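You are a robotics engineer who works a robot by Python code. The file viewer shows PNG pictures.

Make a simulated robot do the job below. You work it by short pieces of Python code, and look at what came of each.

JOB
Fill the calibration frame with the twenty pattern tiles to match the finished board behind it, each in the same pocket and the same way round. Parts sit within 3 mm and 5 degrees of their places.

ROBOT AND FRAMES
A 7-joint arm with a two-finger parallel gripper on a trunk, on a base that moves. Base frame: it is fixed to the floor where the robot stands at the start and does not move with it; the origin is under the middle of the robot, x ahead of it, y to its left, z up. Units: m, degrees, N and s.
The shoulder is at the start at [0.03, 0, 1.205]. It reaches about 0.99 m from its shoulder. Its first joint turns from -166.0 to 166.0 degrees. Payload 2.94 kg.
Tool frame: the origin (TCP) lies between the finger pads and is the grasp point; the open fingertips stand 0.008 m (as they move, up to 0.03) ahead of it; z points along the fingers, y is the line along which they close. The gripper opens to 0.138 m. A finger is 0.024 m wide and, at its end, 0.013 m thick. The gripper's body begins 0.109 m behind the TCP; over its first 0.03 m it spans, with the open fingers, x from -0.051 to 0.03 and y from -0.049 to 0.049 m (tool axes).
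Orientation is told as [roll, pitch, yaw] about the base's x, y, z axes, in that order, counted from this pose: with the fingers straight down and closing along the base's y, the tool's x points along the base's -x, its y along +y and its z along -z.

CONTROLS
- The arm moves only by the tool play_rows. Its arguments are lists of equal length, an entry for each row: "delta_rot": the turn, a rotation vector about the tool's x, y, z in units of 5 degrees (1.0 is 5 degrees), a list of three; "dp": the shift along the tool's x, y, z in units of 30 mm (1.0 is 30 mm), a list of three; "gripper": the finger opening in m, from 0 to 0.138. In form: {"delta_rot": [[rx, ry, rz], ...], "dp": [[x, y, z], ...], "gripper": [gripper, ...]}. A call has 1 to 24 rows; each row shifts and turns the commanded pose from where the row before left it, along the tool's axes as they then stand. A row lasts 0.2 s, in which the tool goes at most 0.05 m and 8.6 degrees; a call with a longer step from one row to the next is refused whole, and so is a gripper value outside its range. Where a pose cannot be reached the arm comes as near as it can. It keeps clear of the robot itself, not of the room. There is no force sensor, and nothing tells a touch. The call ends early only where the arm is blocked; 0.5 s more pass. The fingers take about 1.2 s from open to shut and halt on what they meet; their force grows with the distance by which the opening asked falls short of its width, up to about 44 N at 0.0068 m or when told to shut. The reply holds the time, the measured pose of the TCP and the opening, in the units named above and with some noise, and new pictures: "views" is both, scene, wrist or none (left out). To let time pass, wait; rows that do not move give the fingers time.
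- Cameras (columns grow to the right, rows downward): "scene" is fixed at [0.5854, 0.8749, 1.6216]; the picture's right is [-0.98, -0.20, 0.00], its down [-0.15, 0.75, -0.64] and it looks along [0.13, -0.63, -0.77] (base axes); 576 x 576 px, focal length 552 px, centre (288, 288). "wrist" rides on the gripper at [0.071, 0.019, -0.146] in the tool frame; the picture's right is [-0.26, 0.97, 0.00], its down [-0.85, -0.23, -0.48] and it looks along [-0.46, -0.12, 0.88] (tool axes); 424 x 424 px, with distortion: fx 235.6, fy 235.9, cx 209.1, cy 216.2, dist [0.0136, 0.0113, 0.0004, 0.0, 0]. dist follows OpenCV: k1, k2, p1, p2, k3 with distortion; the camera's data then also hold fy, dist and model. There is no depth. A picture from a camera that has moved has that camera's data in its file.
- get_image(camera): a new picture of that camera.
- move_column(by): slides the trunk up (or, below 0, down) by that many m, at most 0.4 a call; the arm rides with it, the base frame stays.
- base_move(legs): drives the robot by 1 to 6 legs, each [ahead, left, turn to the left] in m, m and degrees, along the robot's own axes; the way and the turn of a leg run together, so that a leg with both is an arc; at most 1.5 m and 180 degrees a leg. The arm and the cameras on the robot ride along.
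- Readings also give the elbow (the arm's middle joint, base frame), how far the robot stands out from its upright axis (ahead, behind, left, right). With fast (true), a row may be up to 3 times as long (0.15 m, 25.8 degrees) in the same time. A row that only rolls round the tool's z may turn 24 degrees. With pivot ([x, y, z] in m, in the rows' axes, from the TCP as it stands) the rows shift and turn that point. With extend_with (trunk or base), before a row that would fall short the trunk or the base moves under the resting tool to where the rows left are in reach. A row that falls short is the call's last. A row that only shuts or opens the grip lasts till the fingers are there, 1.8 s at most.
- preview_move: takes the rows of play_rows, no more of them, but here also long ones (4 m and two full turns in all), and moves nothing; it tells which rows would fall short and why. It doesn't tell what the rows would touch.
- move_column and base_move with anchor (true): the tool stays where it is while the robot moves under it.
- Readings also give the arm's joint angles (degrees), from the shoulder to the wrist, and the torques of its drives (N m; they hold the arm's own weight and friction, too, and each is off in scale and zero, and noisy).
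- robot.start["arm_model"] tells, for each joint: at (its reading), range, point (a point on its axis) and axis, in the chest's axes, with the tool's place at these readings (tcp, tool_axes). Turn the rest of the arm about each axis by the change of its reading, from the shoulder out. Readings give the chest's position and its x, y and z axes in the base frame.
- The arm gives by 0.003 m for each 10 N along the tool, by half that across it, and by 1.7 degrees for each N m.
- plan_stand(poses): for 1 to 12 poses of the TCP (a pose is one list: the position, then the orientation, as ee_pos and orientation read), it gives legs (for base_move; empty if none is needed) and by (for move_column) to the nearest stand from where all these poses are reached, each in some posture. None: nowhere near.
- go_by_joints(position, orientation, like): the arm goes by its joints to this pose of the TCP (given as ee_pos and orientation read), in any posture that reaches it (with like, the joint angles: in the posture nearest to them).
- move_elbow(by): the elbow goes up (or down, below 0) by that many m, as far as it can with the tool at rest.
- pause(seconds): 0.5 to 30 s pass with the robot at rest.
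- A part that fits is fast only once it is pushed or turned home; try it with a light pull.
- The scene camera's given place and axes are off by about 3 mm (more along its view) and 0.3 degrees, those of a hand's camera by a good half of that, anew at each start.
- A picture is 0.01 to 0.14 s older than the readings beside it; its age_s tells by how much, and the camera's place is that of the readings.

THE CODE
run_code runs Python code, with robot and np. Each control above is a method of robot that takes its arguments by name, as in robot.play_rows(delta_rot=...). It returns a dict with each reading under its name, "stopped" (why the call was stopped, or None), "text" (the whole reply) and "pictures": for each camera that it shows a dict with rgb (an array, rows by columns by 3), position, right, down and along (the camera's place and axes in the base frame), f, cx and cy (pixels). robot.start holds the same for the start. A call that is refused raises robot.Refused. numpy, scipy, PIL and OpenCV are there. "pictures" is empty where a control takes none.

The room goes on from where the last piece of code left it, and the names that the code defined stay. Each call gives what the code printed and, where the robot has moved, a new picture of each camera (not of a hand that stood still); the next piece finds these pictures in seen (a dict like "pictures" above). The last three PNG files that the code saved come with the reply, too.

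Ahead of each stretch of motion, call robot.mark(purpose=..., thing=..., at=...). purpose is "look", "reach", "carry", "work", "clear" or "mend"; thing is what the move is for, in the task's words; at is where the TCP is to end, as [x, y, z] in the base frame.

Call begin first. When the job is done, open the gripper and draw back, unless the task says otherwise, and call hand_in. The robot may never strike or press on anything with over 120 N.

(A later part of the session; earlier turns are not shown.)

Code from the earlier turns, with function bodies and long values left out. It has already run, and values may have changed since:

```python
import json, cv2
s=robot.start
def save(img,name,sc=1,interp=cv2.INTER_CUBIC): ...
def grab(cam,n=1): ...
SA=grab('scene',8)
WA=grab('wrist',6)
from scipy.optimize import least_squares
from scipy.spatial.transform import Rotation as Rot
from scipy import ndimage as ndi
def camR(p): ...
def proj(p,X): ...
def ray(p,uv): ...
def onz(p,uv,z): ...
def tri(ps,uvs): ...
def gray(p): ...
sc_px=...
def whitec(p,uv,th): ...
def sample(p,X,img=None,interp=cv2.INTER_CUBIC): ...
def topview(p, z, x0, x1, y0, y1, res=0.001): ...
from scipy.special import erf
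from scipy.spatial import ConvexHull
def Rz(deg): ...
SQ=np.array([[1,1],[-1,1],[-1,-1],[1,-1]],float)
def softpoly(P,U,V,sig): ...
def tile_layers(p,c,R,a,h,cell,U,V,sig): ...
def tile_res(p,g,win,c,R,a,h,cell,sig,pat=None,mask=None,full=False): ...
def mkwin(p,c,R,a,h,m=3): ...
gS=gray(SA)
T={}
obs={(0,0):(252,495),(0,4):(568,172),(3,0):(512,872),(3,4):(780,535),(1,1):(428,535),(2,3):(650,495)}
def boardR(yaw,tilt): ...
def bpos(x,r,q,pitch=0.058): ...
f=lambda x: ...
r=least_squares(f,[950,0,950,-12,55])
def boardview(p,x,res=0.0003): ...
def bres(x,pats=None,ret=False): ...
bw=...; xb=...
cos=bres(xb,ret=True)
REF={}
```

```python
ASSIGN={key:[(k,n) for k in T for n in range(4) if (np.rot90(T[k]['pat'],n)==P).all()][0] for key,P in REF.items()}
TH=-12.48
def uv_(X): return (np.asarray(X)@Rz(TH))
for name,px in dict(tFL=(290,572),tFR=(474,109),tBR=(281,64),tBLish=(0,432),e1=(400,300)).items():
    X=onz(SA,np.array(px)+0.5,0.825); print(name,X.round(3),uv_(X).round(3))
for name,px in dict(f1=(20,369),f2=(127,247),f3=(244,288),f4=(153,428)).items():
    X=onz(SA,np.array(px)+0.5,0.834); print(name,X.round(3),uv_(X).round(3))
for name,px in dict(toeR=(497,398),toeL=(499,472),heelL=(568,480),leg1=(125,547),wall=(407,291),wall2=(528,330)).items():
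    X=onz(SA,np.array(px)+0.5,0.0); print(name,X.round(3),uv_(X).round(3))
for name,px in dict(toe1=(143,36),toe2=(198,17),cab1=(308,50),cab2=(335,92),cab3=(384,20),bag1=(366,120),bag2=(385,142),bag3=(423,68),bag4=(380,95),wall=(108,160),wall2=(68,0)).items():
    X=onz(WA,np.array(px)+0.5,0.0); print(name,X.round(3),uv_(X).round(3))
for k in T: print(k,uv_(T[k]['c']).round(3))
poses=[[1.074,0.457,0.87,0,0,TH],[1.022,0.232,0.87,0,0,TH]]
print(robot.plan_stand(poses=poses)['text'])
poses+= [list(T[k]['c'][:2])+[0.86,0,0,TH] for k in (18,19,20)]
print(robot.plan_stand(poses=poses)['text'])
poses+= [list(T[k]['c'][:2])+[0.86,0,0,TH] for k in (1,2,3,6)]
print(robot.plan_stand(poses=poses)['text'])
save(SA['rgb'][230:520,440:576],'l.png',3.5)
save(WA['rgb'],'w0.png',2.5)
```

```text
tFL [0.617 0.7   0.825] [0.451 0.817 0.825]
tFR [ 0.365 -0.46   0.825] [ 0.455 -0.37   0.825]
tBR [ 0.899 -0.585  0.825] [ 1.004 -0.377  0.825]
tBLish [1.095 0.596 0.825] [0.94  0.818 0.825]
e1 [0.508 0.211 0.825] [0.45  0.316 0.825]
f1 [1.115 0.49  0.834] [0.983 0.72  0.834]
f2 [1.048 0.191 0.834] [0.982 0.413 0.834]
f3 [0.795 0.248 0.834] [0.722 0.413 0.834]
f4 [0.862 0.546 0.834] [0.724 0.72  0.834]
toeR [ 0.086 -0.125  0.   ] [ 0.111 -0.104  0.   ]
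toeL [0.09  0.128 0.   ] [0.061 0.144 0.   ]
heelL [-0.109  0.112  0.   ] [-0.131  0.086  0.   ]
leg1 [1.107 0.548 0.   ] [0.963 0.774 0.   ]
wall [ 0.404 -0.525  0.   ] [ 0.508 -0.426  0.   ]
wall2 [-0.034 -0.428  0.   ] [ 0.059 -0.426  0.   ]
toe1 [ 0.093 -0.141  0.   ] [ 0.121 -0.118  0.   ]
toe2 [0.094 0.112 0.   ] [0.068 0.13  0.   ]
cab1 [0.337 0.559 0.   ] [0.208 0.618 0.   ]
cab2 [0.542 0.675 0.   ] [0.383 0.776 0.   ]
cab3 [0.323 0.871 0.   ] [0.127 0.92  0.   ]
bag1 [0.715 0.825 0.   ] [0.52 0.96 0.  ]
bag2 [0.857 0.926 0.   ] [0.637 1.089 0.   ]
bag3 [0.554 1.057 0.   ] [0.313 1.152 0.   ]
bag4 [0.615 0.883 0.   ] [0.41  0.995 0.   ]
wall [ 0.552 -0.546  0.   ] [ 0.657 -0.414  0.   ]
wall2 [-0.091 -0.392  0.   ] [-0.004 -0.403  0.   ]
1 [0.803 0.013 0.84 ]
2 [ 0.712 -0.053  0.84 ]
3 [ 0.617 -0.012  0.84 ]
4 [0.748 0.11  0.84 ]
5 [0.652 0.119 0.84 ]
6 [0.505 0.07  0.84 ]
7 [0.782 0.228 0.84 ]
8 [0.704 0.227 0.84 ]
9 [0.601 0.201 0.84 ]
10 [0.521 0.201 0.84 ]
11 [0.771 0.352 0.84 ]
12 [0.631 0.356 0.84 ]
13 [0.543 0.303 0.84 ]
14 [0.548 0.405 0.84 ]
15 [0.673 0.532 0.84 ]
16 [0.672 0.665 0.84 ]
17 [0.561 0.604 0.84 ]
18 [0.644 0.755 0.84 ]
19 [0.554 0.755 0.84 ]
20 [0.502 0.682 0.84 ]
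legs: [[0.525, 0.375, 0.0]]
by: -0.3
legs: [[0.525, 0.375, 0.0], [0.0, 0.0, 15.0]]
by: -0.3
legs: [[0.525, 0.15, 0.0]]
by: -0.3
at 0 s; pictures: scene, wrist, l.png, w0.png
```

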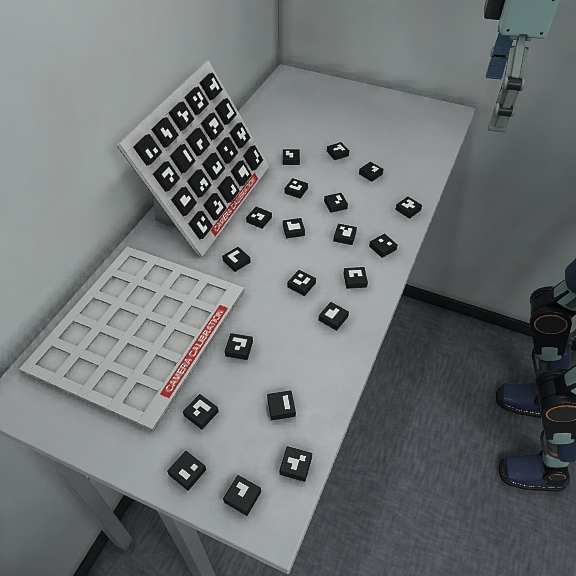

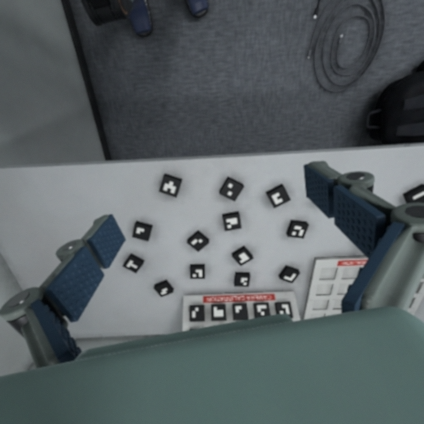

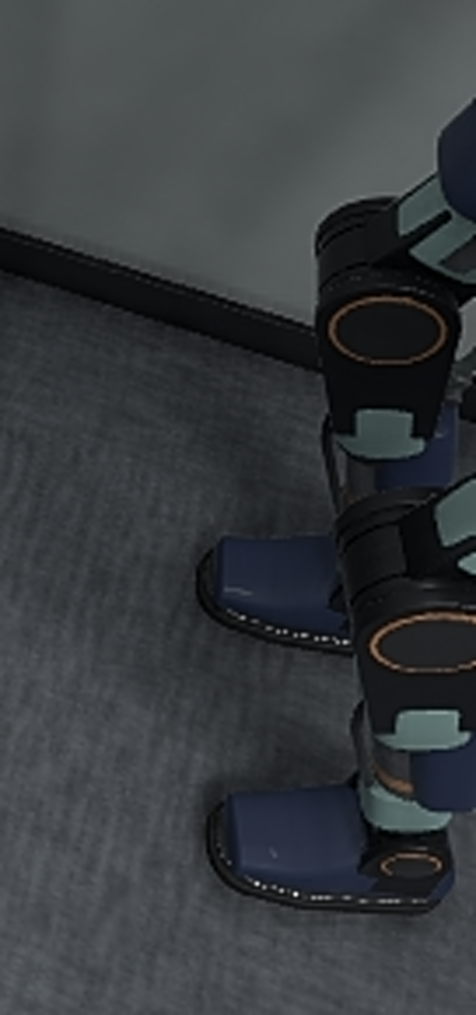

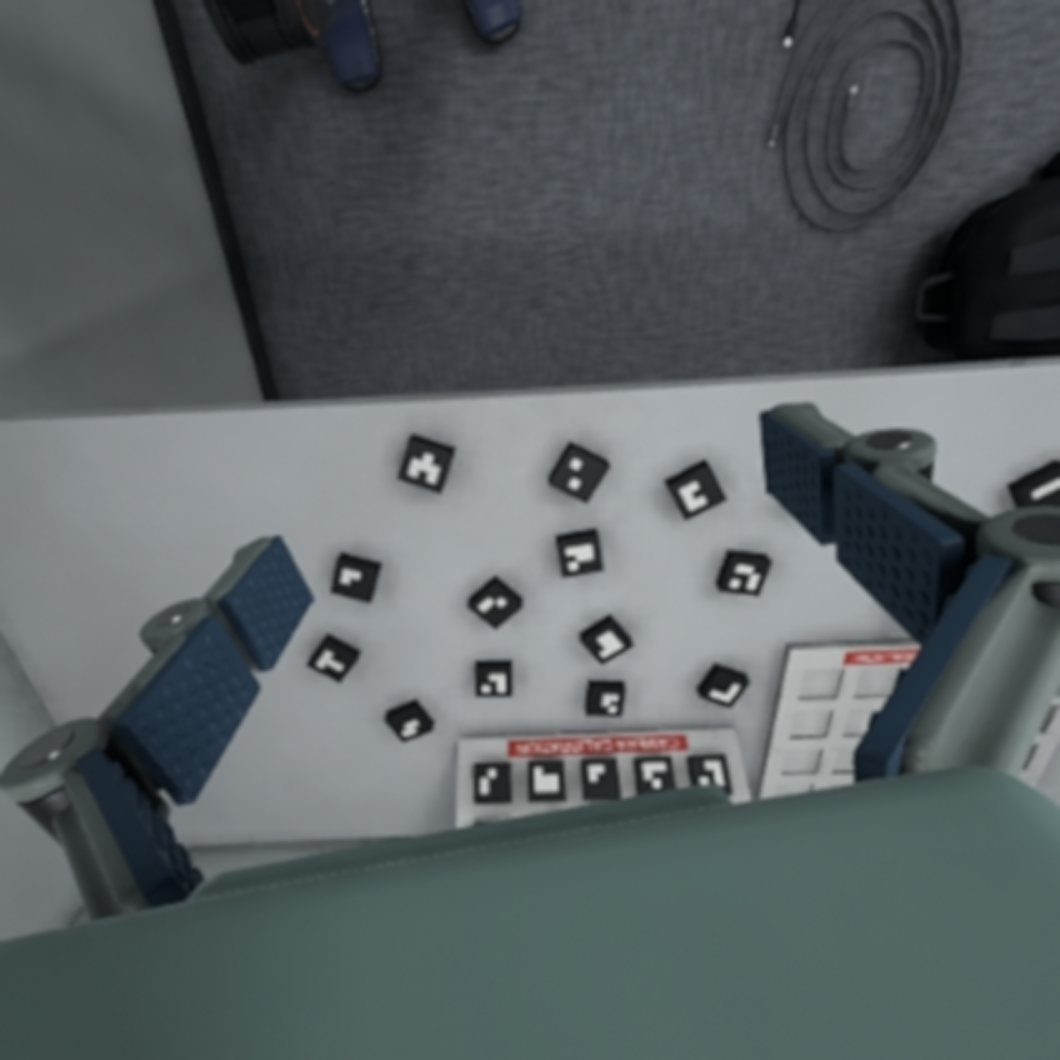

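```python
R0=np.diag([-1.,1,-1])
def oriR(o): return Rot.from_euler('xyz',o,degrees=True).as_matrix()@R0
def Rori(R): return Rot.from_matrix(R@R0).as_euler('xyz',degrees=True)
def mkrows(p,R,poses):
    dr=[];dp=[];g=[]
    for (p2,R2,gg) in poses:
        dp.append((R.T@(np.asarray(p2)-p)/0.03).tolist()); dr.append((Rot.from_matrix(R.T@R2).as_rotvec(degrees=True)/5).tolist()); g.append(float(gg))
        p,R=np.asarray(p2,float),R2
    return dict(delta_rot=dr,dp=dp,gripper=g)
P0=np.array(s['ee_pos']);RR0=oriR(s['orientation'])
def pv(poses,p=None,R=None):
    try:
        r=robot.preview_move(**mkrows(P0 if p is None else p,RR0 if R is None else R,poses)); return r
    except robot.Refused as e: return {'text':'REFUSED '+str(e)}
for z in (0.85,0.7,0.5):
    poses=[([0.43,0,z],oriR([0,0,180*0]),0.05)]+[([x,0,z],oriR([0,0,0]),0.05) for x in np.arange(0.40,0.04,-0.02)]
    r=pv(poses); print(z,r['text']); 
print(r.keys())
```

```text
0.85 would fall short: row 8, 9, 10, 11, 12, 13, 14, 15, 16, 17, 18, 19 (row 8: joint 4 at its end (1 is at the shoulder); short by 0.006 m and 0.0 degrees; the last pose is in reach with the trunk moved by -0.35 m; with extend_with the robot looks for a place from which the rows are in reach)
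0.7 would fall short: row 13, 14, 15, 16, 17, 18, 19 (row 13: the arm would meet the robot's body; short by 0.018 m and 0.0 degrees; no clear posture reaches the last pose from here; it does with the base -0.141 m ahead and 0.141 to the left; with extend_with the robot looks for a place from which the rows are in reach)
0.5 would fall short: row 10, 11, 12, 13, 14, 15, 16, 17, 18, 19 (row 10: the arm would meet the robot's body; short by 0.012 m and 0.0 degrees; no clear posture reaches the last pose from here; it does with the base -0.2 m ahead and 0.0 to the left; with extend_with the robot looks for a place from which the rows are in reach)
dict_keys(['stopped', 'text', 'would fall short', 'pictures'])
at 0 s; pictures: scene, wrist
```

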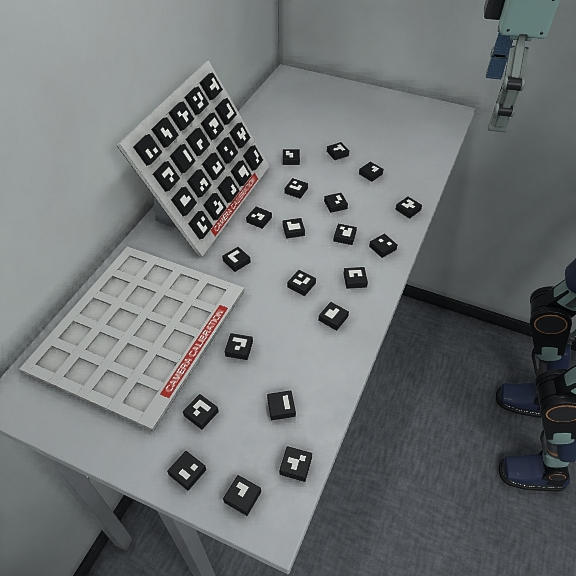

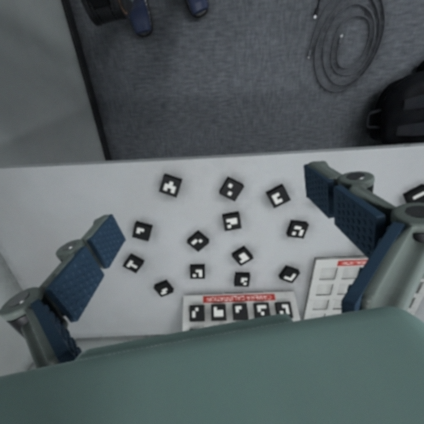

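```python
import re
def short(r):
    t=r['text']; m=re.search(r'\(row (\d+): (.*?); short by ([\d.]+) m',t)
    return (int(m.group(1)),m.group(2),float(m.group(3))) if m else t
for z in (0.75,0.7,0.65,0.6,0.55,0.5,0.45,0.4,0.35,0.3):
  for yaw in (0,170):
    xs=[0.40]+list(np.arange(0.34,0.04,-0.02))
    poses=[([x,0,z],oriR([0,0,yaw]),0.02) for x in xs]
    q=short(pv(poses)); print(z,yaw,(round(xs[q[0]-1]+q[2],3),q) if isinstance(q,tuple) else q)
for z in (0.86,0.90,0.94):
    xs=[0.6]+list(np.arange(0.66,0.80,0.01))
    q=short(pv([([x,0,z],oriR([0,0,0]),0.04) for x in xs])); print('reach',z,(round(xs[q[0]-1]-q[2],3),q) if isinstance(q,tuple) else q)
```

```text
0.75 0 (np.float64(0.227), (8, 'joint 4 at its end (1 is at the shoulder)', 0.007))
0.75 170 (np.float64(0.226), (8, 'joint 4 at its end (1 is at the shoulder)', 0.006))
0.7 0 (np.float64(0.198), (10, "the arm would meet the robot's body", 0.018))
0.7 170 (np.float64(0.181), (11, "the arm would meet the robot's body", 0.021))
0.65 0 (np.float64(0.199), (10, "the arm would meet the robot's body", 0.019))
0.65 170 (np.float64(0.181), (11, "the arm would meet the robot's body", 0.021))
0.6 0 (np.float64(0.198), (10, "the arm would meet the robot's body", 0.018))
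0.6 170 (np.float64(0.209), (9, "the arm would meet the robot's body", 0.009))
0.55 0 (np.float64(0.253), (7, "the arm would meet the robot's body", 0.013))
0.55 170 (np.float64(0.237), (8, "the arm would meet the robot's body", 0.017))
0.5 0 (np.float64(0.254), (7, "the arm would meet the robot's body", 0.014))
0.5 170 (np.float64(0.237), (8, "the arm would meet the robot's body", 0.017))
0.45 0 (np.float64(0.254), (7, "the arm would meet the robot's body", 0.014))
0.45 170 (np.float64(0.237), (8, "the arm would meet the robot's body", 0.017))
0.4 0 (np.float64(0.303), (5, "the arm would meet the robot's body", 0.023))
0.4 170 (np.float64(0.303), (5, "the arm would meet the robot's body", 0.023))
0.35 0 (0.436, (1, 'joint 2 at its end (1 is at the shoulder)', 0.036))
0.35 170 (0.439, (1, 'joint 2 at its end (1 is at the shoulder)', 0.039))
0.3 0 (0.487, (1, 'joint 2 at its end (1 is at the shoulder)', 0.087))
0.3 170 (0.488, (1, 'joint 2 at its end (1 is at the shoulder)', 0.088))
reach 0.86 (np.float64(0.739), (11, 'the arm is stretched', 0.011))
reach 0.9 (np.float64(0.741), (11, 'the arm is stretched', 0.009))
reach 0.94 (np.float64(0.743), (11, 'the arm is stretched', 0.007))
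at 0 s; pictures: scene, wrist
```

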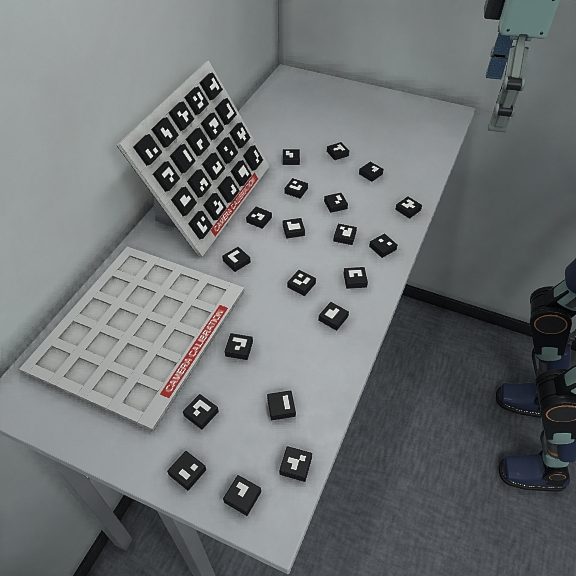

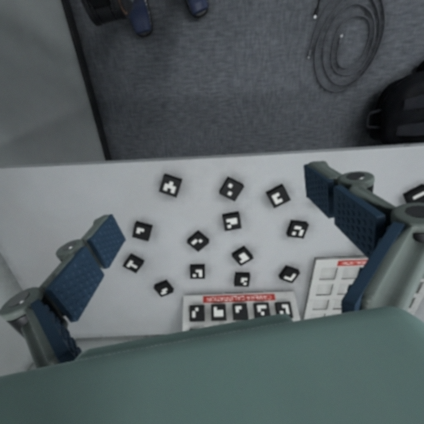

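```python
def W_(u,v,z): return Rz(TH)@np.array([u,v,z])
def topuv(p,z,u0,u1,v0,v1,res=0.001,grid=0.1):
    us=np.arange(u1,u0,-res); vs=np.arange(v1,v0,-res)
    X=np.stack(np.broadcast_arrays(us[:,None],vs[None,:],z),-1)@Rz(TH).T
    im=np.clip(sample(p,X),0,255).astype(np.uint8).copy()
    if grid:
        for u in np.arange(np.ceil(u0/grid)*grid,u1,grid):
            y=int((u1-u)/res); cv2.line(im,(0,y),(25,y),(255,255,0),1); cv2.putText(im,'%.2f'%u,(27,y+4),0,0.4,(255,255,0))
            for v in np.arange(np.ceil(v0/grid)*grid,v1,grid): cv2.circle(im,(int((v1-v)/res),y),1,(255,255,0),-1)
        for v in np.arange(np.ceil(v0/grid)*grid,v1,grid):
            x=int((v1-v)/res); cv2.putText(im,'%.2f'%v,(x-12,12),0,0.4,(255,255,0))
    return im
Wb=dict(WA); Wb['rgb']=WA['rgb']*2
save(topuv(Wb,0.005,-0.2,0.8,-0.2,1.3,0.0015),'fl.png')
Sb=dict(SA); Sb['rgb']=SA['rgb']*1.8
save(topuv(Sb,0.0,-0.2,1.3,-0.5,1.1,0.0016),'fl2.png')
for px in [(280,10),(280,50)]:
    d=uv_(ray(SA,np.array(px)+0.5)); c=uv_(SA['position']); t=(-0.435-c[1])/d[1]; print('corner',c+d*t)
save(SA['rgb'][420:576,0:330]*1.6,'l.png',3.5)
```

```text
corner [ 1.03256011 -0.435       0.94634349]
corner [ 1.03385645 -0.435       0.83285709]
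at 0 s; pictures: fl.png, fl2.png, l.png
```

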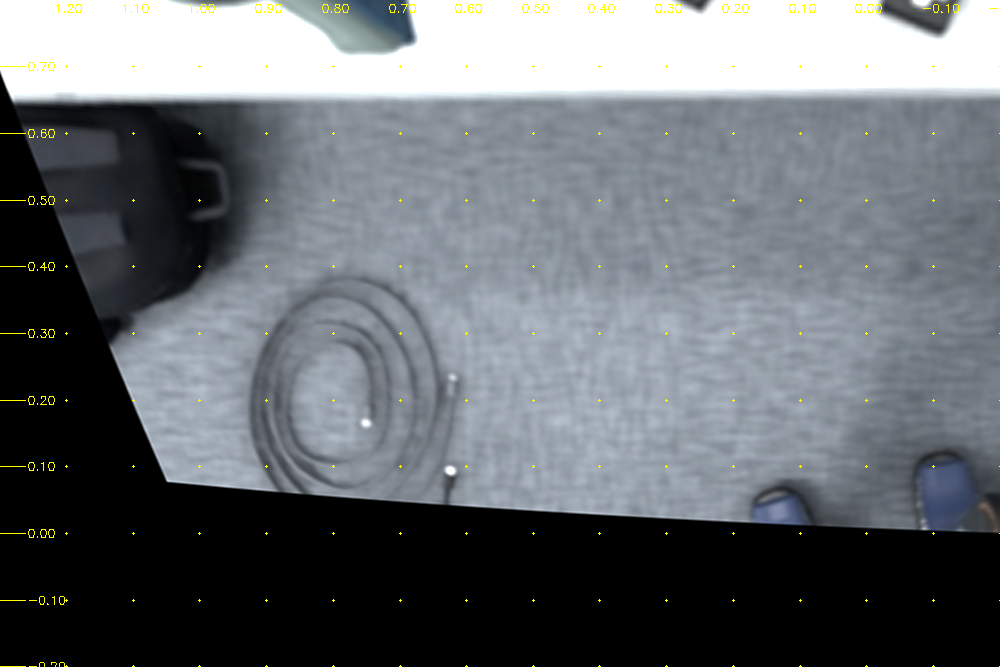

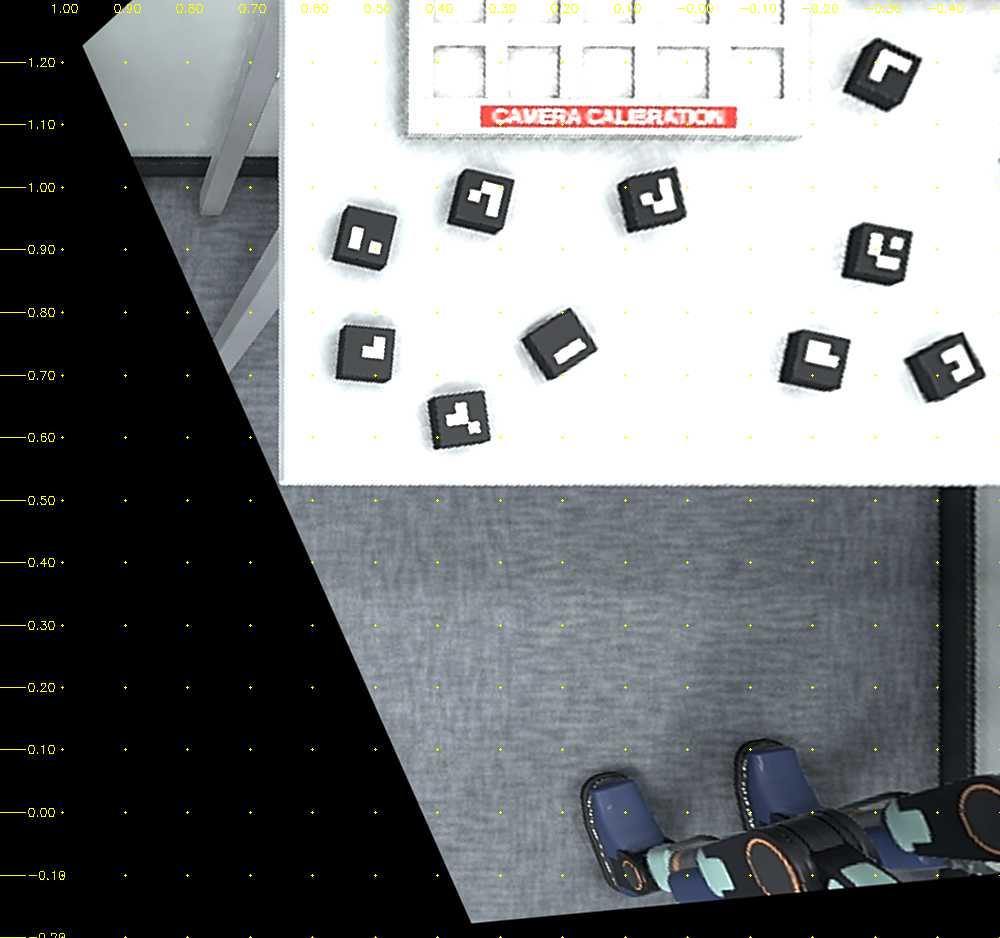

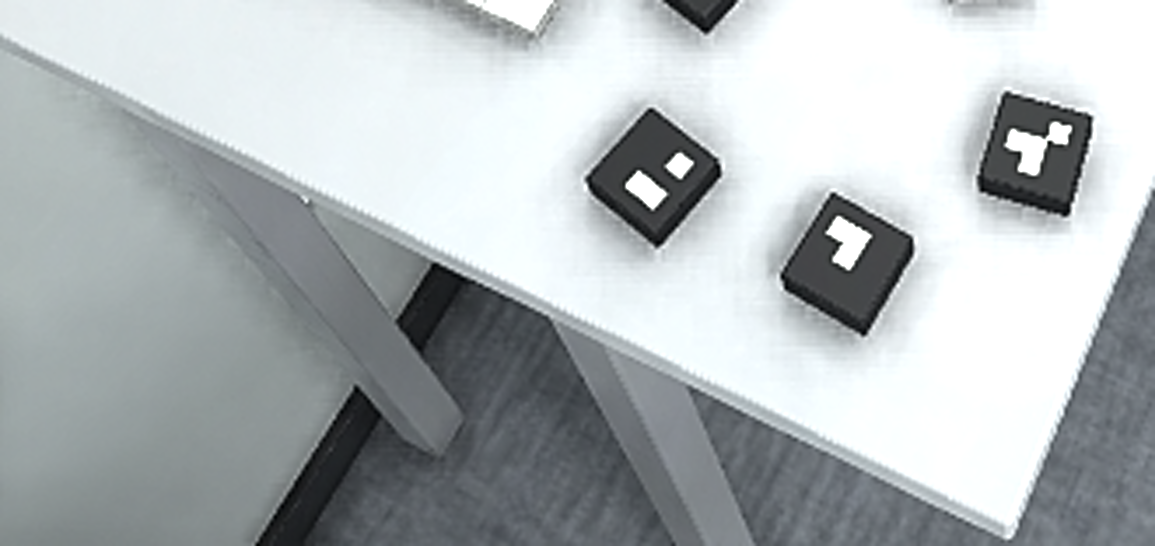

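```python
for z in (0.86,0.82,0.79,0.76,0.73,0.70,0.66):
    for pitch in (50,):
        xs=[0.34]+list(np.arange(0.26,0.04,-0.02))
        poses=[([x,0,z],oriR([0,pitch,0])@Rz(160),0.0) for x in xs]
        q=short(pv(poses)); print(z,pitch,(round(float(xs[q[0]-1]+q[2]),3),q) if isinstance(q,tuple) else q)
# mean pocket picture from the scene camera
fx=dict(u=0.8615,v=0.566,z=0.834,yaw=TH,pitch=0.0575)
def pocket(r,q,F=None,z=None):
    F=F or fx
    return W_(F['u'],F['v'],F['z'] if z is None else z)+Rz(F['yaw'])@np.array([(1.5-r)*F['pitch'],(2-q)*F['pitch'],0])
im=topuv(SA,0.834,0.70,1.0,0.39,0.74,0.0003,0)
im=np.clip((im.astype(float)-90)*2.5,0,255).astype(np.uint8).copy()
for r in range(4):
    for q in range(5):
        c=uv_(pocket(r,q))
        for sx,sy in SQ: cv2.circle(im,(int((0.74-c[1]-sy*0.021)/0.0003),int((1.0-c[0]-sx*0.021)/0.0003)),2,(255,0,0),-1)
save(im,'f.png')
```

```text
0.86 50 (0.131, (9, "the arm would meet the robot's body", 0.011))
0.82 50 (0.131, (9, "the arm would meet the robot's body", 0.011))
0.79 50 (0.131, (9, "the arm would meet the robot's body", 0.011))
0.76 50 (0.135, (9, "the arm would meet the robot's body", 0.015))
0.73 50 (0.153, (8, "the arm would meet the robot's body", 0.013))
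0.7 50 (0.186, (6, "the arm would meet the robot's body", 0.006))
0.66 50 (0.186, (6, "the arm would meet the robot's body", 0.006))
at 0 s; pictures: scene, wrist, f.png
```

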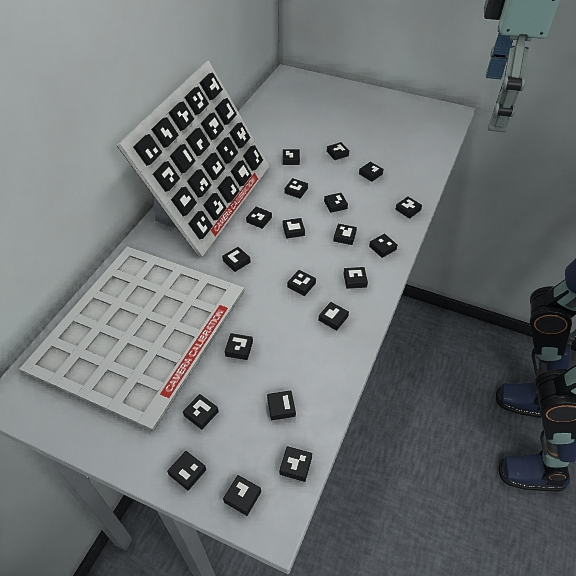

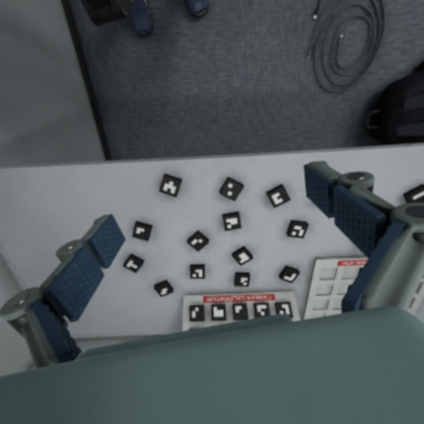

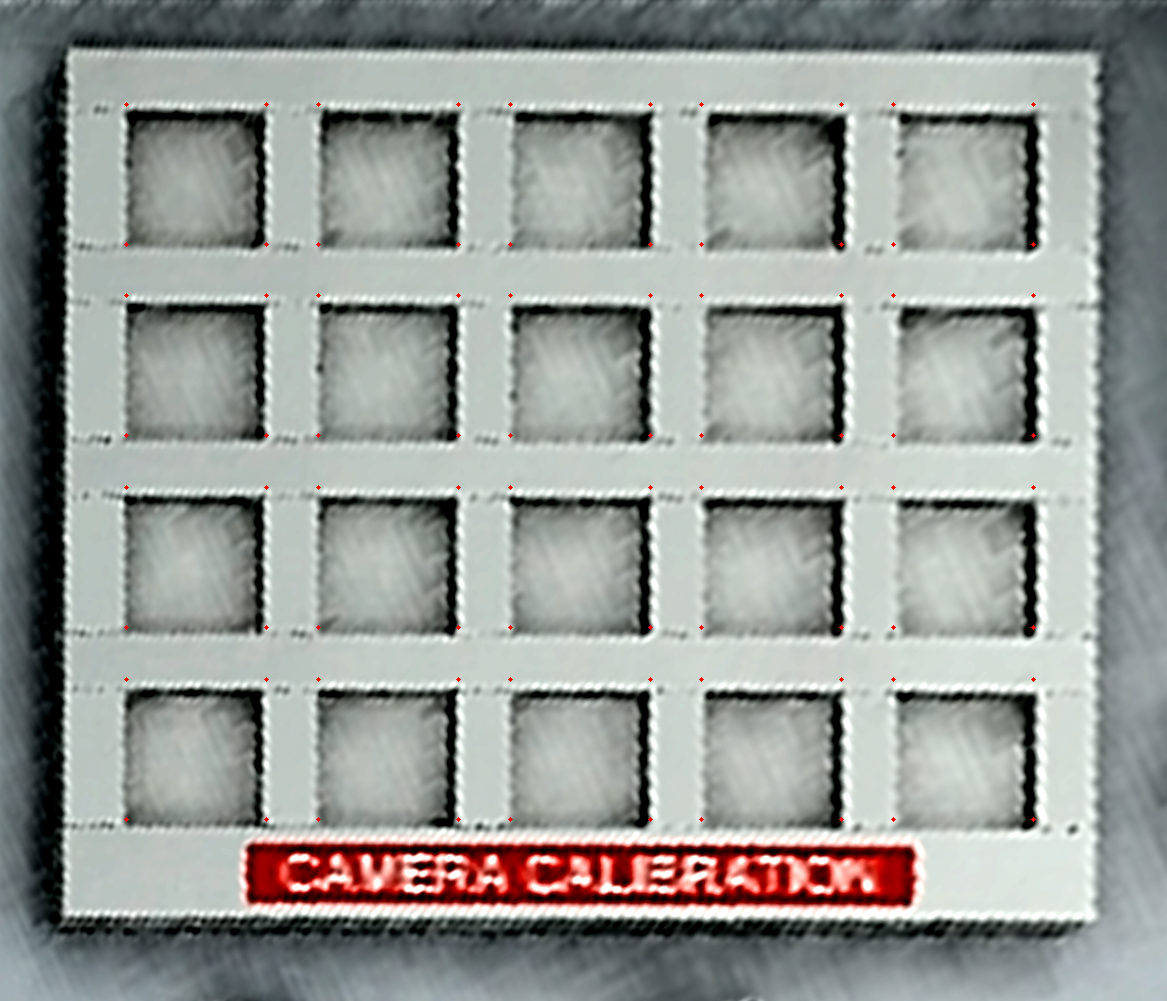

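```python
fx=dict(u=0.8595,v=0.5655,z=0.834,yaw=TH,pitch=0.058)
def wrap(a): return (a+180)%360-180
SH={1:np.array([0.265,0.33]),2:np.array([0.345,0.335])}
def az(st,X): d=uv_(X)[:2]-SH[st]; return np.degrees(np.arctan2(d[1],d[0]))
def options(key,st):
    k,n=ASSIGN[key]; D=wrap(TH+90*n-T[k]['yaw']); out=[]
    pl=[0,-90,90]
    if key[1]==4 and key[0]<3: pl=[-90]
    for p in pl:
        for d in (D,D-360,D+360):
            if abs(d)>200: continue
            g=p-d
            if abs(az(st,T[k]['c'])-g)<150 and abs(az(st,pocket(*key))-p)<150: out.append((g,p))
    return out
def tcost(a,b,ya,yb): 
    t=np.linalg.norm(a[:2]-b[:2])/0.04; r=abs(ya-yb)/8
    return max(t,r)+0.3*r+0.1*t
def best_order(keys,st,p0,y0,first=None):
    n=len(keys); op=[options(k,st) for k in keys]
    cur={(0,-1,y0):(0,[])}
    for step in range(n):
        nx={}
        for (m,l,y),(c,path) in cur.items():
            pa=p0 if l<0 else pocket(*keys[l])
            for i in range(n):
                if m>>i&1: continue
                if step==0 and first and keys[i] not in first: continue
                tc=T[ASSIGN[keys[i]][0]]['c']
                for g,p in op[i]:
                    cc=c+tcost(pa,tc,y,g)+tcost(tc,pocket(*keys[i]),g,p)+(0.7 if p==90 else 0)
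                    kk=(m|1<<i,i,p)
                    if kk not in nx or nx[kk][0]>cc: nx[kk]=(cc,path+[(keys[i],g,p)])
        cur=nx
    return min(cur.values(),key=lambda t:t[0])
for key in ASSIGN: 
    k,n=ASSIGN[key]; print(key,k,round(wrap(TH+90*n-T[k]['yaw'])),[(round(g),p) for g,p in options(key,1 if key[0]>1 else 2)])
c,PLAN1=best_order([k for k in ASSIGN if k[0]>1],1,W_(0.66,0.4,1),0); print(c)
c,PLAN2=best_order([k for k in ASSIGN if k[0]<2],2,pocket(*PLAN1[-1][0]),PLAN1[-1][2]); print(c)
for key,g,p in PLAN1+PLAN2: print(key,ASSIGN[key][0],round(g),p)
```

```text
(0, 0) 18 13 [(-13, 0), (77, 90)]
(0, 1) 1 66 [(-66, 0), (-156, -90), (24, 90)]
(0, 2) 20 172 [(188, 0), (98, -90), (-82, 90)]
(0, 3) 12 101 [(-101, 0), (-11, 90)]
(0, 4) 2 39 [(-129, -90)]
(1, 0) 15 78 [(-78, 0), (12, 90)]
(1, 1) 17 56 [(-56, 0), (34, 90)]
(1, 2) 19 -175 [(175, 0), (85, -90)]
(1, 3) 9 172 [(-172, 0), (98, -90), (-82, 90)]
(1, 4) 11 -155 [(65, -90)]
(2, 0) 14 12 [(-12, 0), (-102, -90), (78, 90)]
(2, 1) 7 96 [(-96, 0), (-6, 90)]
(2, 2) 13 -119 [(119, 0), (29, -90)]
(2, 3) 10 -149 [(59, -90)]
(2, 4) 6 23 [(-113, -90)]
(3, 0) 4 3 [(-3, 0), (-93, -90), (87, 90)]
(3, 1) 16 -77 [(77, 0), (-13, -90), (167, 90)]
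(3, 2) 3 21 [(-21, 0), (-111, -90), (69, 90)]
(3, 3) 8 -125 [(125, 0), (35, -90)]
(3, 4) 5 48 [(-48, 0), (-138, -90), (42, 90)]
274.97618487986966
312.76469389558974
(2, 2) 13 29 -90
(3, 2) 3 -21 0
(2, 3) 10 59 -90
(3, 4) 5 -48 0
(3, 3) 8 35 -90
(2, 4) 6 -113 -90
(2, 1) 7 -96 0
(3, 0) 4 -3 0
(3, 1) 16 -13 -90
(2, 0) 14 -102 -90
(1, 1) 17 -56 0
(1, 0) 15 12 90
(0, 0) 18 77 90
(1, 2) 19 85 -90
(1, 3) 9 -82 90
(1, 4) 11 65 -90
(0, 4) 2 -129 -90
(0, 3) 12 -101 0
(0, 1) 1 24 90
(0, 2) 20 98 -90
at 0 s; pictures: none, as the robot has not moved
```

```python
tgt=W_(0.235,0.325,0); leg=Rz(-TH/2)@tgt/0.998
robot.mark(purpose='reach',thing='pattern tiles',at=[float(v) for v in W_(0.662,0.393,1.159)])
r=robot.base_move(legs=[[float(leg[0]),float(leg[1]),TH]])
print(r['text']); print(uv_(np.r_[r['robot x, y, heading'][:2],0]))
```

```text
clock: 3.3
ee_pos: [0.7306, 0.236, 1.1596]
orientation: [0.0, 0.0, -12.4]
finger_gap: 0.138
joint angles: [-19.5, 6.6, -10.7, 110.2, 1.4, 63.3, 8.3]
joint torques: [2.06, -13.68, -0.4, -9.98, 0.06, 0.08, -0.07]
elbow: [0.4034, 0.2617, 1.5602]
trunk travel left (down, up): [-0.425, 0.029]
robot x, y, heading: [0.2999, 0.2628, -12.3]
stands out: [0.478, 0.283, 0.283, 0.283]
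chest position: [0.2998, 0.262, 1.2038]
chest axes: [[0.9768, -0.214, 0.0001], [0.214, 0.9768, 0.0002], [-0.0002, -0.0002, 1.0]]
[0.23602305 0.32139846 0.        ]
at 3 s; pictures: scene, wrist
```

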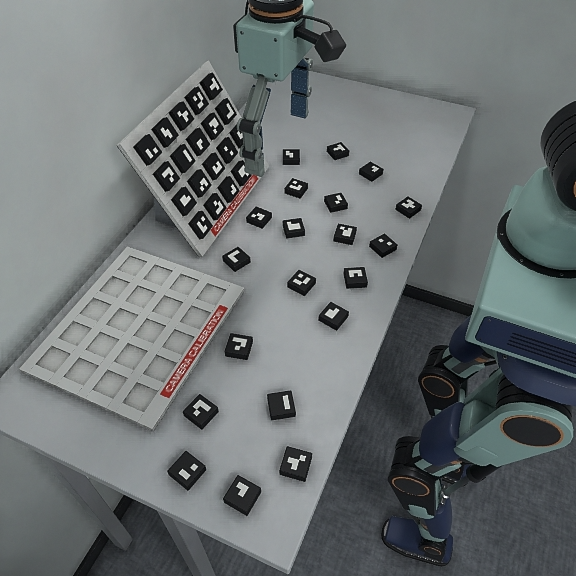

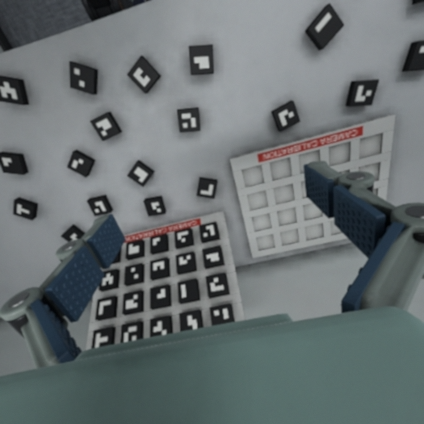

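```python
rlast=r
WB=grab('wrist',6); SB=grab('scene',2)
for q in WB['all'][:3]+[seen['wrist']]: print(q['position'],q['right'],q['down'],q['along'])
print(WB['r'].keys())
save(WB['rgb'],'w.png',2.5)
save(boardview(WB,xb,0.0004),'b.png')
save(SB['rgb'][0:190,210:370],'g.png',5)
```

```text
[0.6662 0.2693 1.306 ] [ 0.4626  0.8865 -0.001 ] [ 0.7795 -0.4062  0.4769] [ 0.4224 -0.2214 -0.8789]
[0.6662 0.2693 1.306 ] [ 0.4626  0.8865 -0.001 ] [ 0.7795 -0.4062  0.4769] [ 0.4224 -0.2214 -0.8789]
[0.6662 0.2693 1.306 ] [ 0.4626  0.8865 -0.001 ] [ 0.7795 -0.4062  0.4769] [ 0.4224 -0.2214 -0.8789]
[0.6662 0.2693 1.306 ] [ 0.4626  0.8865 -0.001 ] [ 0.7795 -0.4062  0.4769] [ 0.4224 -0.2214 -0.8789]
dict_keys(['stopped', 'text', 'taken', 'pictures'])
at 3 s; pictures: w.png, b.png, g.png
```

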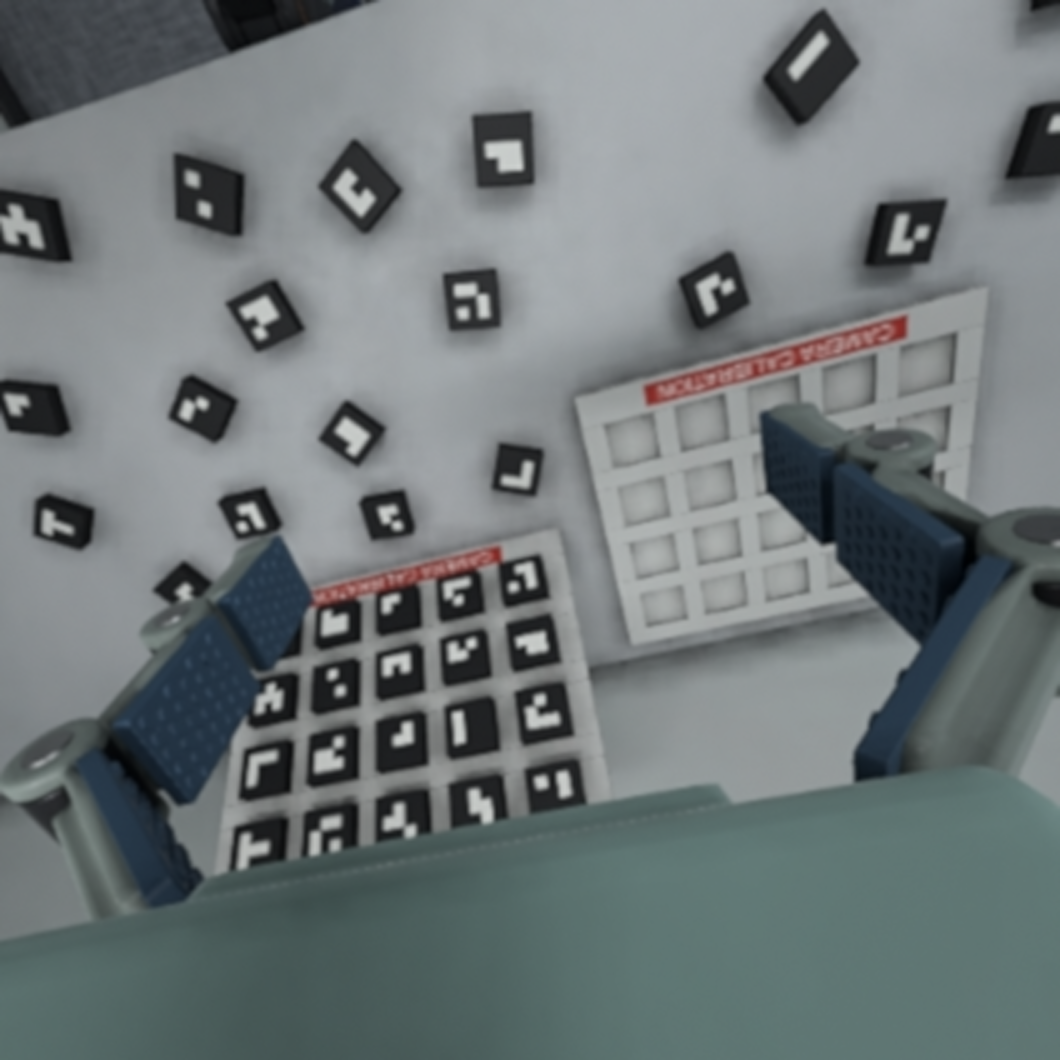

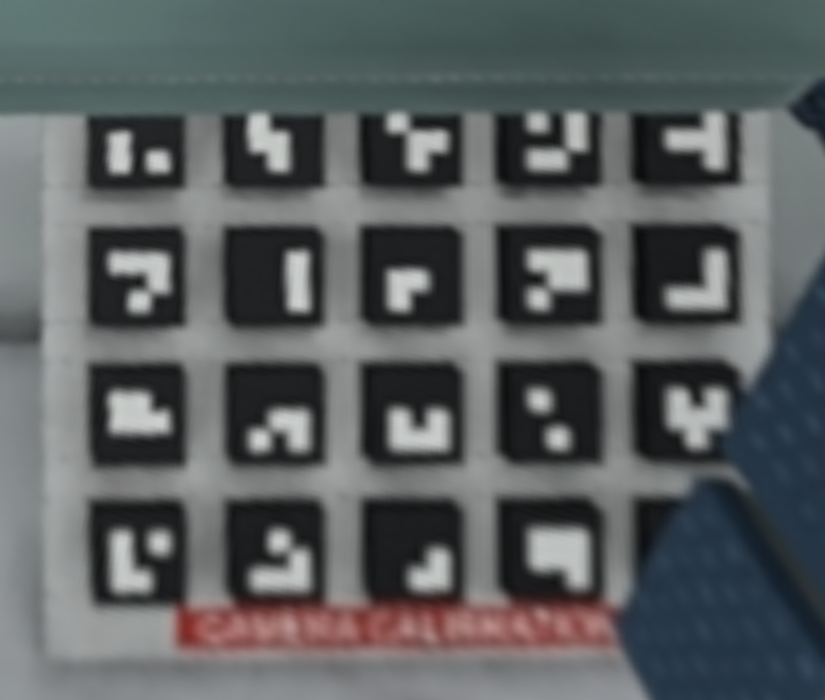

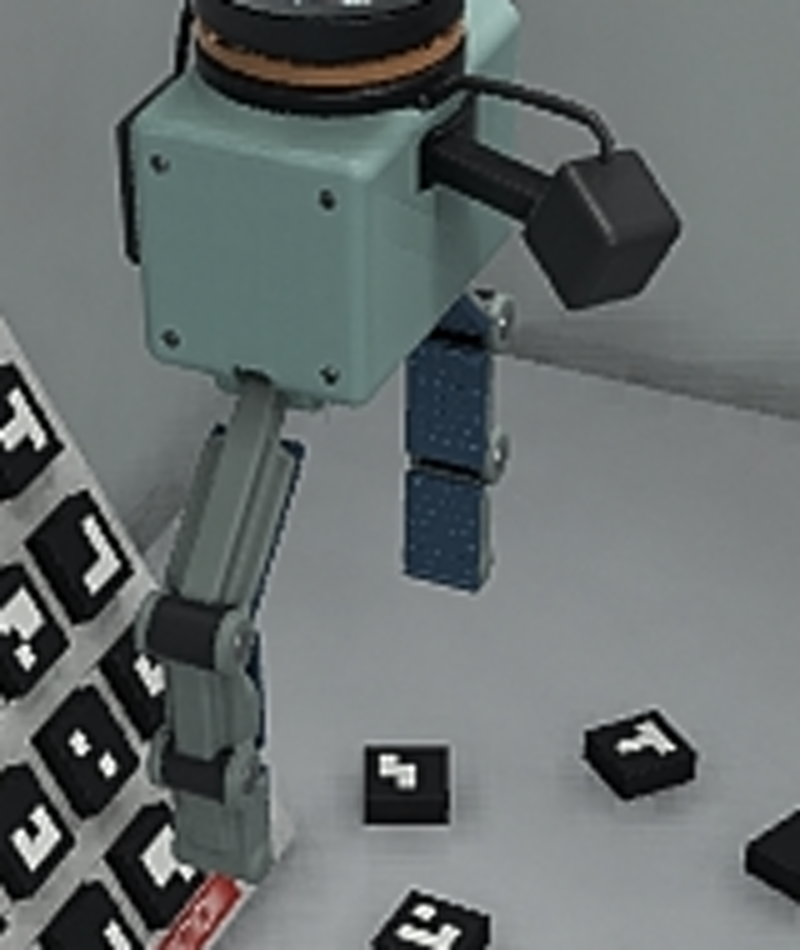

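```python
# nominal mount from the start picture
def toolpose_from_cam(p):
    Rc=camR(p).T
    Rt=Rc@MR.T
    return np.array(p['position'])-Rt@MP,Rt
_Rt=oriR([0,0,0.0])
mr=np.array([[-0.26,0.97,0],[-0.85,-0.23,-0.48],[-0.46,-0.12,0.88]])
print((camR(WA)@oriR([0,0,0.1])).round(4)); print((camR(WB)@oriR([0,0,-12.4])).round(4))
print(oriR([0,0,.1]).T@(WA['position']-P0), oriR([0,0,-12.4]).T@(WB['position']-np.array(rlast['ee_pos'])))
print(oriR([0,0,0]).T@(WA['position']-np.array([0.4274,0.0675,1.1592])))
def fit_tile(p,c,yaw,pat,sig=1.0,freez=False,gm=None,a=0.0395,h=0.015,g=None,m=3,cell=0.008):
    g=gray(p) if g is None else g
    c=np.array(c,float)
    for it in range(2):
        win,mask=mkwin(p,c,Rz(yaw),0.04,h,m+(1 if it==0 else 0))
        u0,u1,v0,v1=win
        if u1-u0<8 or v1-v0<8: return None
        frac=1.0
        if gm is not None:
            m2=mask&~gm[v0:v1,u0:u1]; frac=m2.sum()/max(1,mask.sum()); mask=m2
        if mask.sum()<100: return None
        def f(x):
            return tile_res(p,g,win,np.array([x[0]/1000,x[1]/1000,x[3]/1000 if freez else c[2]]),Rz(x[2]),a,h,cell,sig,pat,mask)
        x0=[c[0]*1000,c[1]*1000,yaw]+([c[2]*1000] if freez else [])
        r=least_squares(f,x0,max_nfev=15,xtol=1e-6,ftol=1e-5)
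        c=np.array([r.x[0]/1000,r.x[1]/1000,r.x[3]/1000 if freez else c[2]]); yaw=r.x[2]
    return dict(c=c,yaw=yaw,rms=np.sqrt(np.mean(r.fun**2)),frac=frac)
# shape check in the hand camera
gB=gray(WB)
for k in (10,13,14,12,9,15,17):
    t=fit_tile(WB,T[k]['c'],T[k]['yaw'],T[k]['pat'],g=gB)
    win,mask=mkwin(WB,t['c'],Rz(t['yaw']),0.04,0.015)
    f=lambda x: tile_res(WB,gB,win,np.array([x[0]/1000,x[1]/1000,0.84]),Rz(x[2]),x[3]/1000,0.015,x[4]/1000,x[5],T[k]['pat'],mask)
    r=least_squares(f,[t['c'][0]*1000,t['c'][1]*1000,t['yaw'],40,8,1])
    print(k,((t['c']-T[k]['c'])*1000).round(1),round(t['yaw']-T[k]['yaw'],2),r.x[3:].round(2),t['rms'].round(1))
```

```text
[[-0.2652  0.9642 -0.0013]
 [-0.8474 -0.2338 -0.4767]
 [-0.4599 -0.1253  0.8791]]
[[-0.2614  0.9652  0.001 ]
 [-0.8485 -0.2293 -0.4769]
 [-0.4601 -0.1255  0.879 ]]
[ 0.070069    0.01782232 -0.146     ] [ 0.07004838  0.01869423 -0.1464    ]
[ 0.071   0.0182 -0.146 ]
10 [ 3.9 -0.   0. ] -0.44 [38.74  8.07  0.87] 7.1
13 [ 3.1 -0.3  0. ] -0.16 [39.04  8.19  0.88] 6.8
14 [ 2.2 -0.7  0. ] 0.25 [38.83  8.26  0.85] 6.7
12 [2.4 0.1 0. ] 0.21 [40.14  8.02  1.04] 7.0
9 [3.6 0.4 0. ] 0.29 [39.41  8.22  0.87] 9.2
15 [ 0.8 -0.6  0. ] 0.72 [38.58  8.15  0.94] 9.1
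17 [ 0.9 -2.1  0. ] 0.62 [39.09  8.18  1.02] 7.9
at 3 s; pictures: none, as the robot has not moved
```

```python
MR=(camR(WA)@oriR([0,0,0.1])+camR(WB)@oriR([0,0,-12.4]))/2
u_,_,vt_=np.linalg.svd(MR); MR=(u_@vt_).T   # columns: camera axes in tool frame
MP=np.array([0.0708,0.0188,-0.146])
def shiftcam(p,d):
    q={k:v for k,v in p.items() if k not in('all','r')}
    Rc=camR(p).T; Rn=Rc@Rot.from_rotvec(d[3:],degrees=True).as_matrix()
    q['position']=np.array(p['position'])+Rc@np.array(d[:3])/1000; q['right'],q['down'],q['along']=Rn.T
    return q
def polymask(polys,sc=1):
    m=np.zeros((424,424),np.uint8)
    for P in polys: cv2.fillPoly(m,[np.round(np.array(P)/sc).astype(np.int32)],1)
    return ndi.binary_dilation(m>0,iterations=3)
GM_OPEN=polymask([[(0,770),(130,620),(240,535),(280,530),(318,600),(200,810),(215,870),(710,780),(850,780),(870,690),(910,640),(760,495),(755,410),(810,398),(940,430),(990,505),(1060,500),(1060,1060),(0,1060)]],2.5)
def corners(c,yaw,a=0.012): return np.c_[SQ*a,np.zeros(4)]@Rz(yaw).T+c
def observe_tiles(p,gm,ks,sig=1.0,pp=None,minfrac=0.97):
    g=gray(p); out={}; pp=pp or p
    for k in ks:
        Y=(T[k]['c']-pp['position'])@camR(pp).T
        if Y[2]<0.05 or np.hypot(*Y[:2])/Y[2]>1.3: continue
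        uv=proj(pp,corners(T[k]['c'],T[k]['yaw'],0.02))
        if uv.min()<1 or uv.max()>g.shape[0]-1: continue
        if gm is not None and gm[uv[:,1].astype(int),uv[:,0].astype(int)].any(): continue
        t=fit_tile(pp,T[k]['c'],T[k]['yaw'],T[k]['pat'],sig=sig,g=g,gm=gm)
        if t is None or t['frac']<minfrac or t['rms']>22: continue
        out[k]=proj(pp,corners(t['c'],t['yaw']))
    return out
def slim(p): return {k:v for k,v in p.items() if k not in('all','r')}
VIEWS=[dict(p=slim(SA),kind='s',obs=observe_tiles(SA,None,T,0.45))]
for p in (WA,WB): VIEWS.append(dict(p=slim(p),kind='w',obs=observe_tiles(p,GM_OPEN,T)))
print([list(v['obs']) for v in VIEWS])
def BA(verbose=True):
    global DS,DW,ZT
    ks=sorted(T); nw=len(VIEWS)-1
    def cams(x):
        out=[shiftcam(VIEWS[0]['p'],x[0:6])]
        for i in range(nw): out.append(shiftcam(VIEWS[i+1]['p'],x[6:12]+x[13+6*i:19+6*i]))
        return out
    o=13+6*nw
    def f(x):
        res=[x[0:3]/[3,3,5],x[3:6]/0.3,x[6:9]/[2,2,3],x[9:12]/0.25]
        for i in range(nw): res.append(x[13+6*i:19+6*i]/[.5,.5,.5,.12,.12,.12])
        for cam,v in zip(cams(x),VIEWS):
            X=[];U=[]
            for k,uv in v['obs'].items():
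                j=o+3*ks.index(k); X.append(corners(np.array([x[j],x[j+1],x[12]])/1000,x[j+2])); U.append(uv)
            res.append((proj(cam,np.concatenate(X))-np.concatenate(U)).ravel()/0.3)
        return np.concatenate(res)
    x0=np.r_[np.zeros(12),840,np.zeros(6*nw),np.concatenate([[T[k]['c'][0]*1000,T[k]['c'][1]*1000,T[k]['yaw']] for k in ks])]
    r=least_squares(f,x0,max_nfev=10); x=r.x
    sd=np.sqrt(np.diag(np.linalg.inv(r.jac.T@r.jac)))
    DS,DW,ZT=x[:6],x[6:12],x[12]/1000
    for i,k in enumerate(ks): T[k]['c']=np.array([x[o+3*i],x[o+3*i+1],x[12]])/1000; T[k]['yaw']=x[o+3*i+2]
    for cam,v in zip(cams(x),VIEWS): v['cam']=cam
    if verbose: print('DS',DS.round(2),'DW',DW.round(2),sd[6:12].round(2),'ZT',x[12].round(2),sd[12].round(2),'rms px',(np.sqrt(np.mean(r.fun[12+6*nw:]**2))*0.3).round(3)); print(x[13:o].reshape(-1,6).round(2))
old={k:T[k]['c'].copy() for k in T}
BA()
for k in T: print(k,((T[k]['c']-old[k])*1000).round(1),end=' ')
```

```text
[[1, 2, 3, 4, 5, 6, 7, 8, 9, 10, 11, 12, 13, 14, 15, 16, 17, 18, 19, 20], [1, 2, 3, 4, 5, 6, 7, 8, 9, 10, 11, 12, 13], [2, 5, 7, 8, 9, 10, 11, 12, 13, 14, 15, 16]]
DS [ 0.44  0.16  2.69 -0.05 -0.21 -0.17] DW [ 0.27  0.82  0.05 -0.04  0.1   0.08] [1.71 1.69 2.48 0.12 0.11 0.13] ZT 837.99 2.53 rms px 0.056
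[[ 0.21  0.11 -0.13 -0.06  0.05 -0.05]
 [-0.19 -0.05  0.13  0.05 -0.03  0.07]]
1 [ 4.9  1.5 -2. ] 2 [ 5.3  1.5 -2. ] 3 [ 5.2  1.2 -2. ] 4 [ 4.5  1.2 -2. ] 5 [ 4.5  0.7 -2. ] 6 [ 4.8  0.4 -2. ] 7 [ 4.1  1.2 -2. ] 8 [ 4.1  0.8 -2. ] 9 [ 4.2  0.3 -2. ] 10 [ 4.2  0.1 -2. ] 11 [ 3.5  1.  -2. ] 12 [ 3.5  0.4 -2. ] 13 [ 3.7  0.  -2. ] 14 [ 3.2  0.1 -2. ] 15 [ 2.7  0.4 -2. ] 16 [ 2.   0.4 -2. ] 17 [ 2.2 -0.2 -2. ] 18 [ 1.7  0.3 -2. ] 19 [ 1.6 -0.1 -2. ] 20 [ 1.9 -0.4 -2. ]
at 3 s; pictures: none, as the robot has not moved
```

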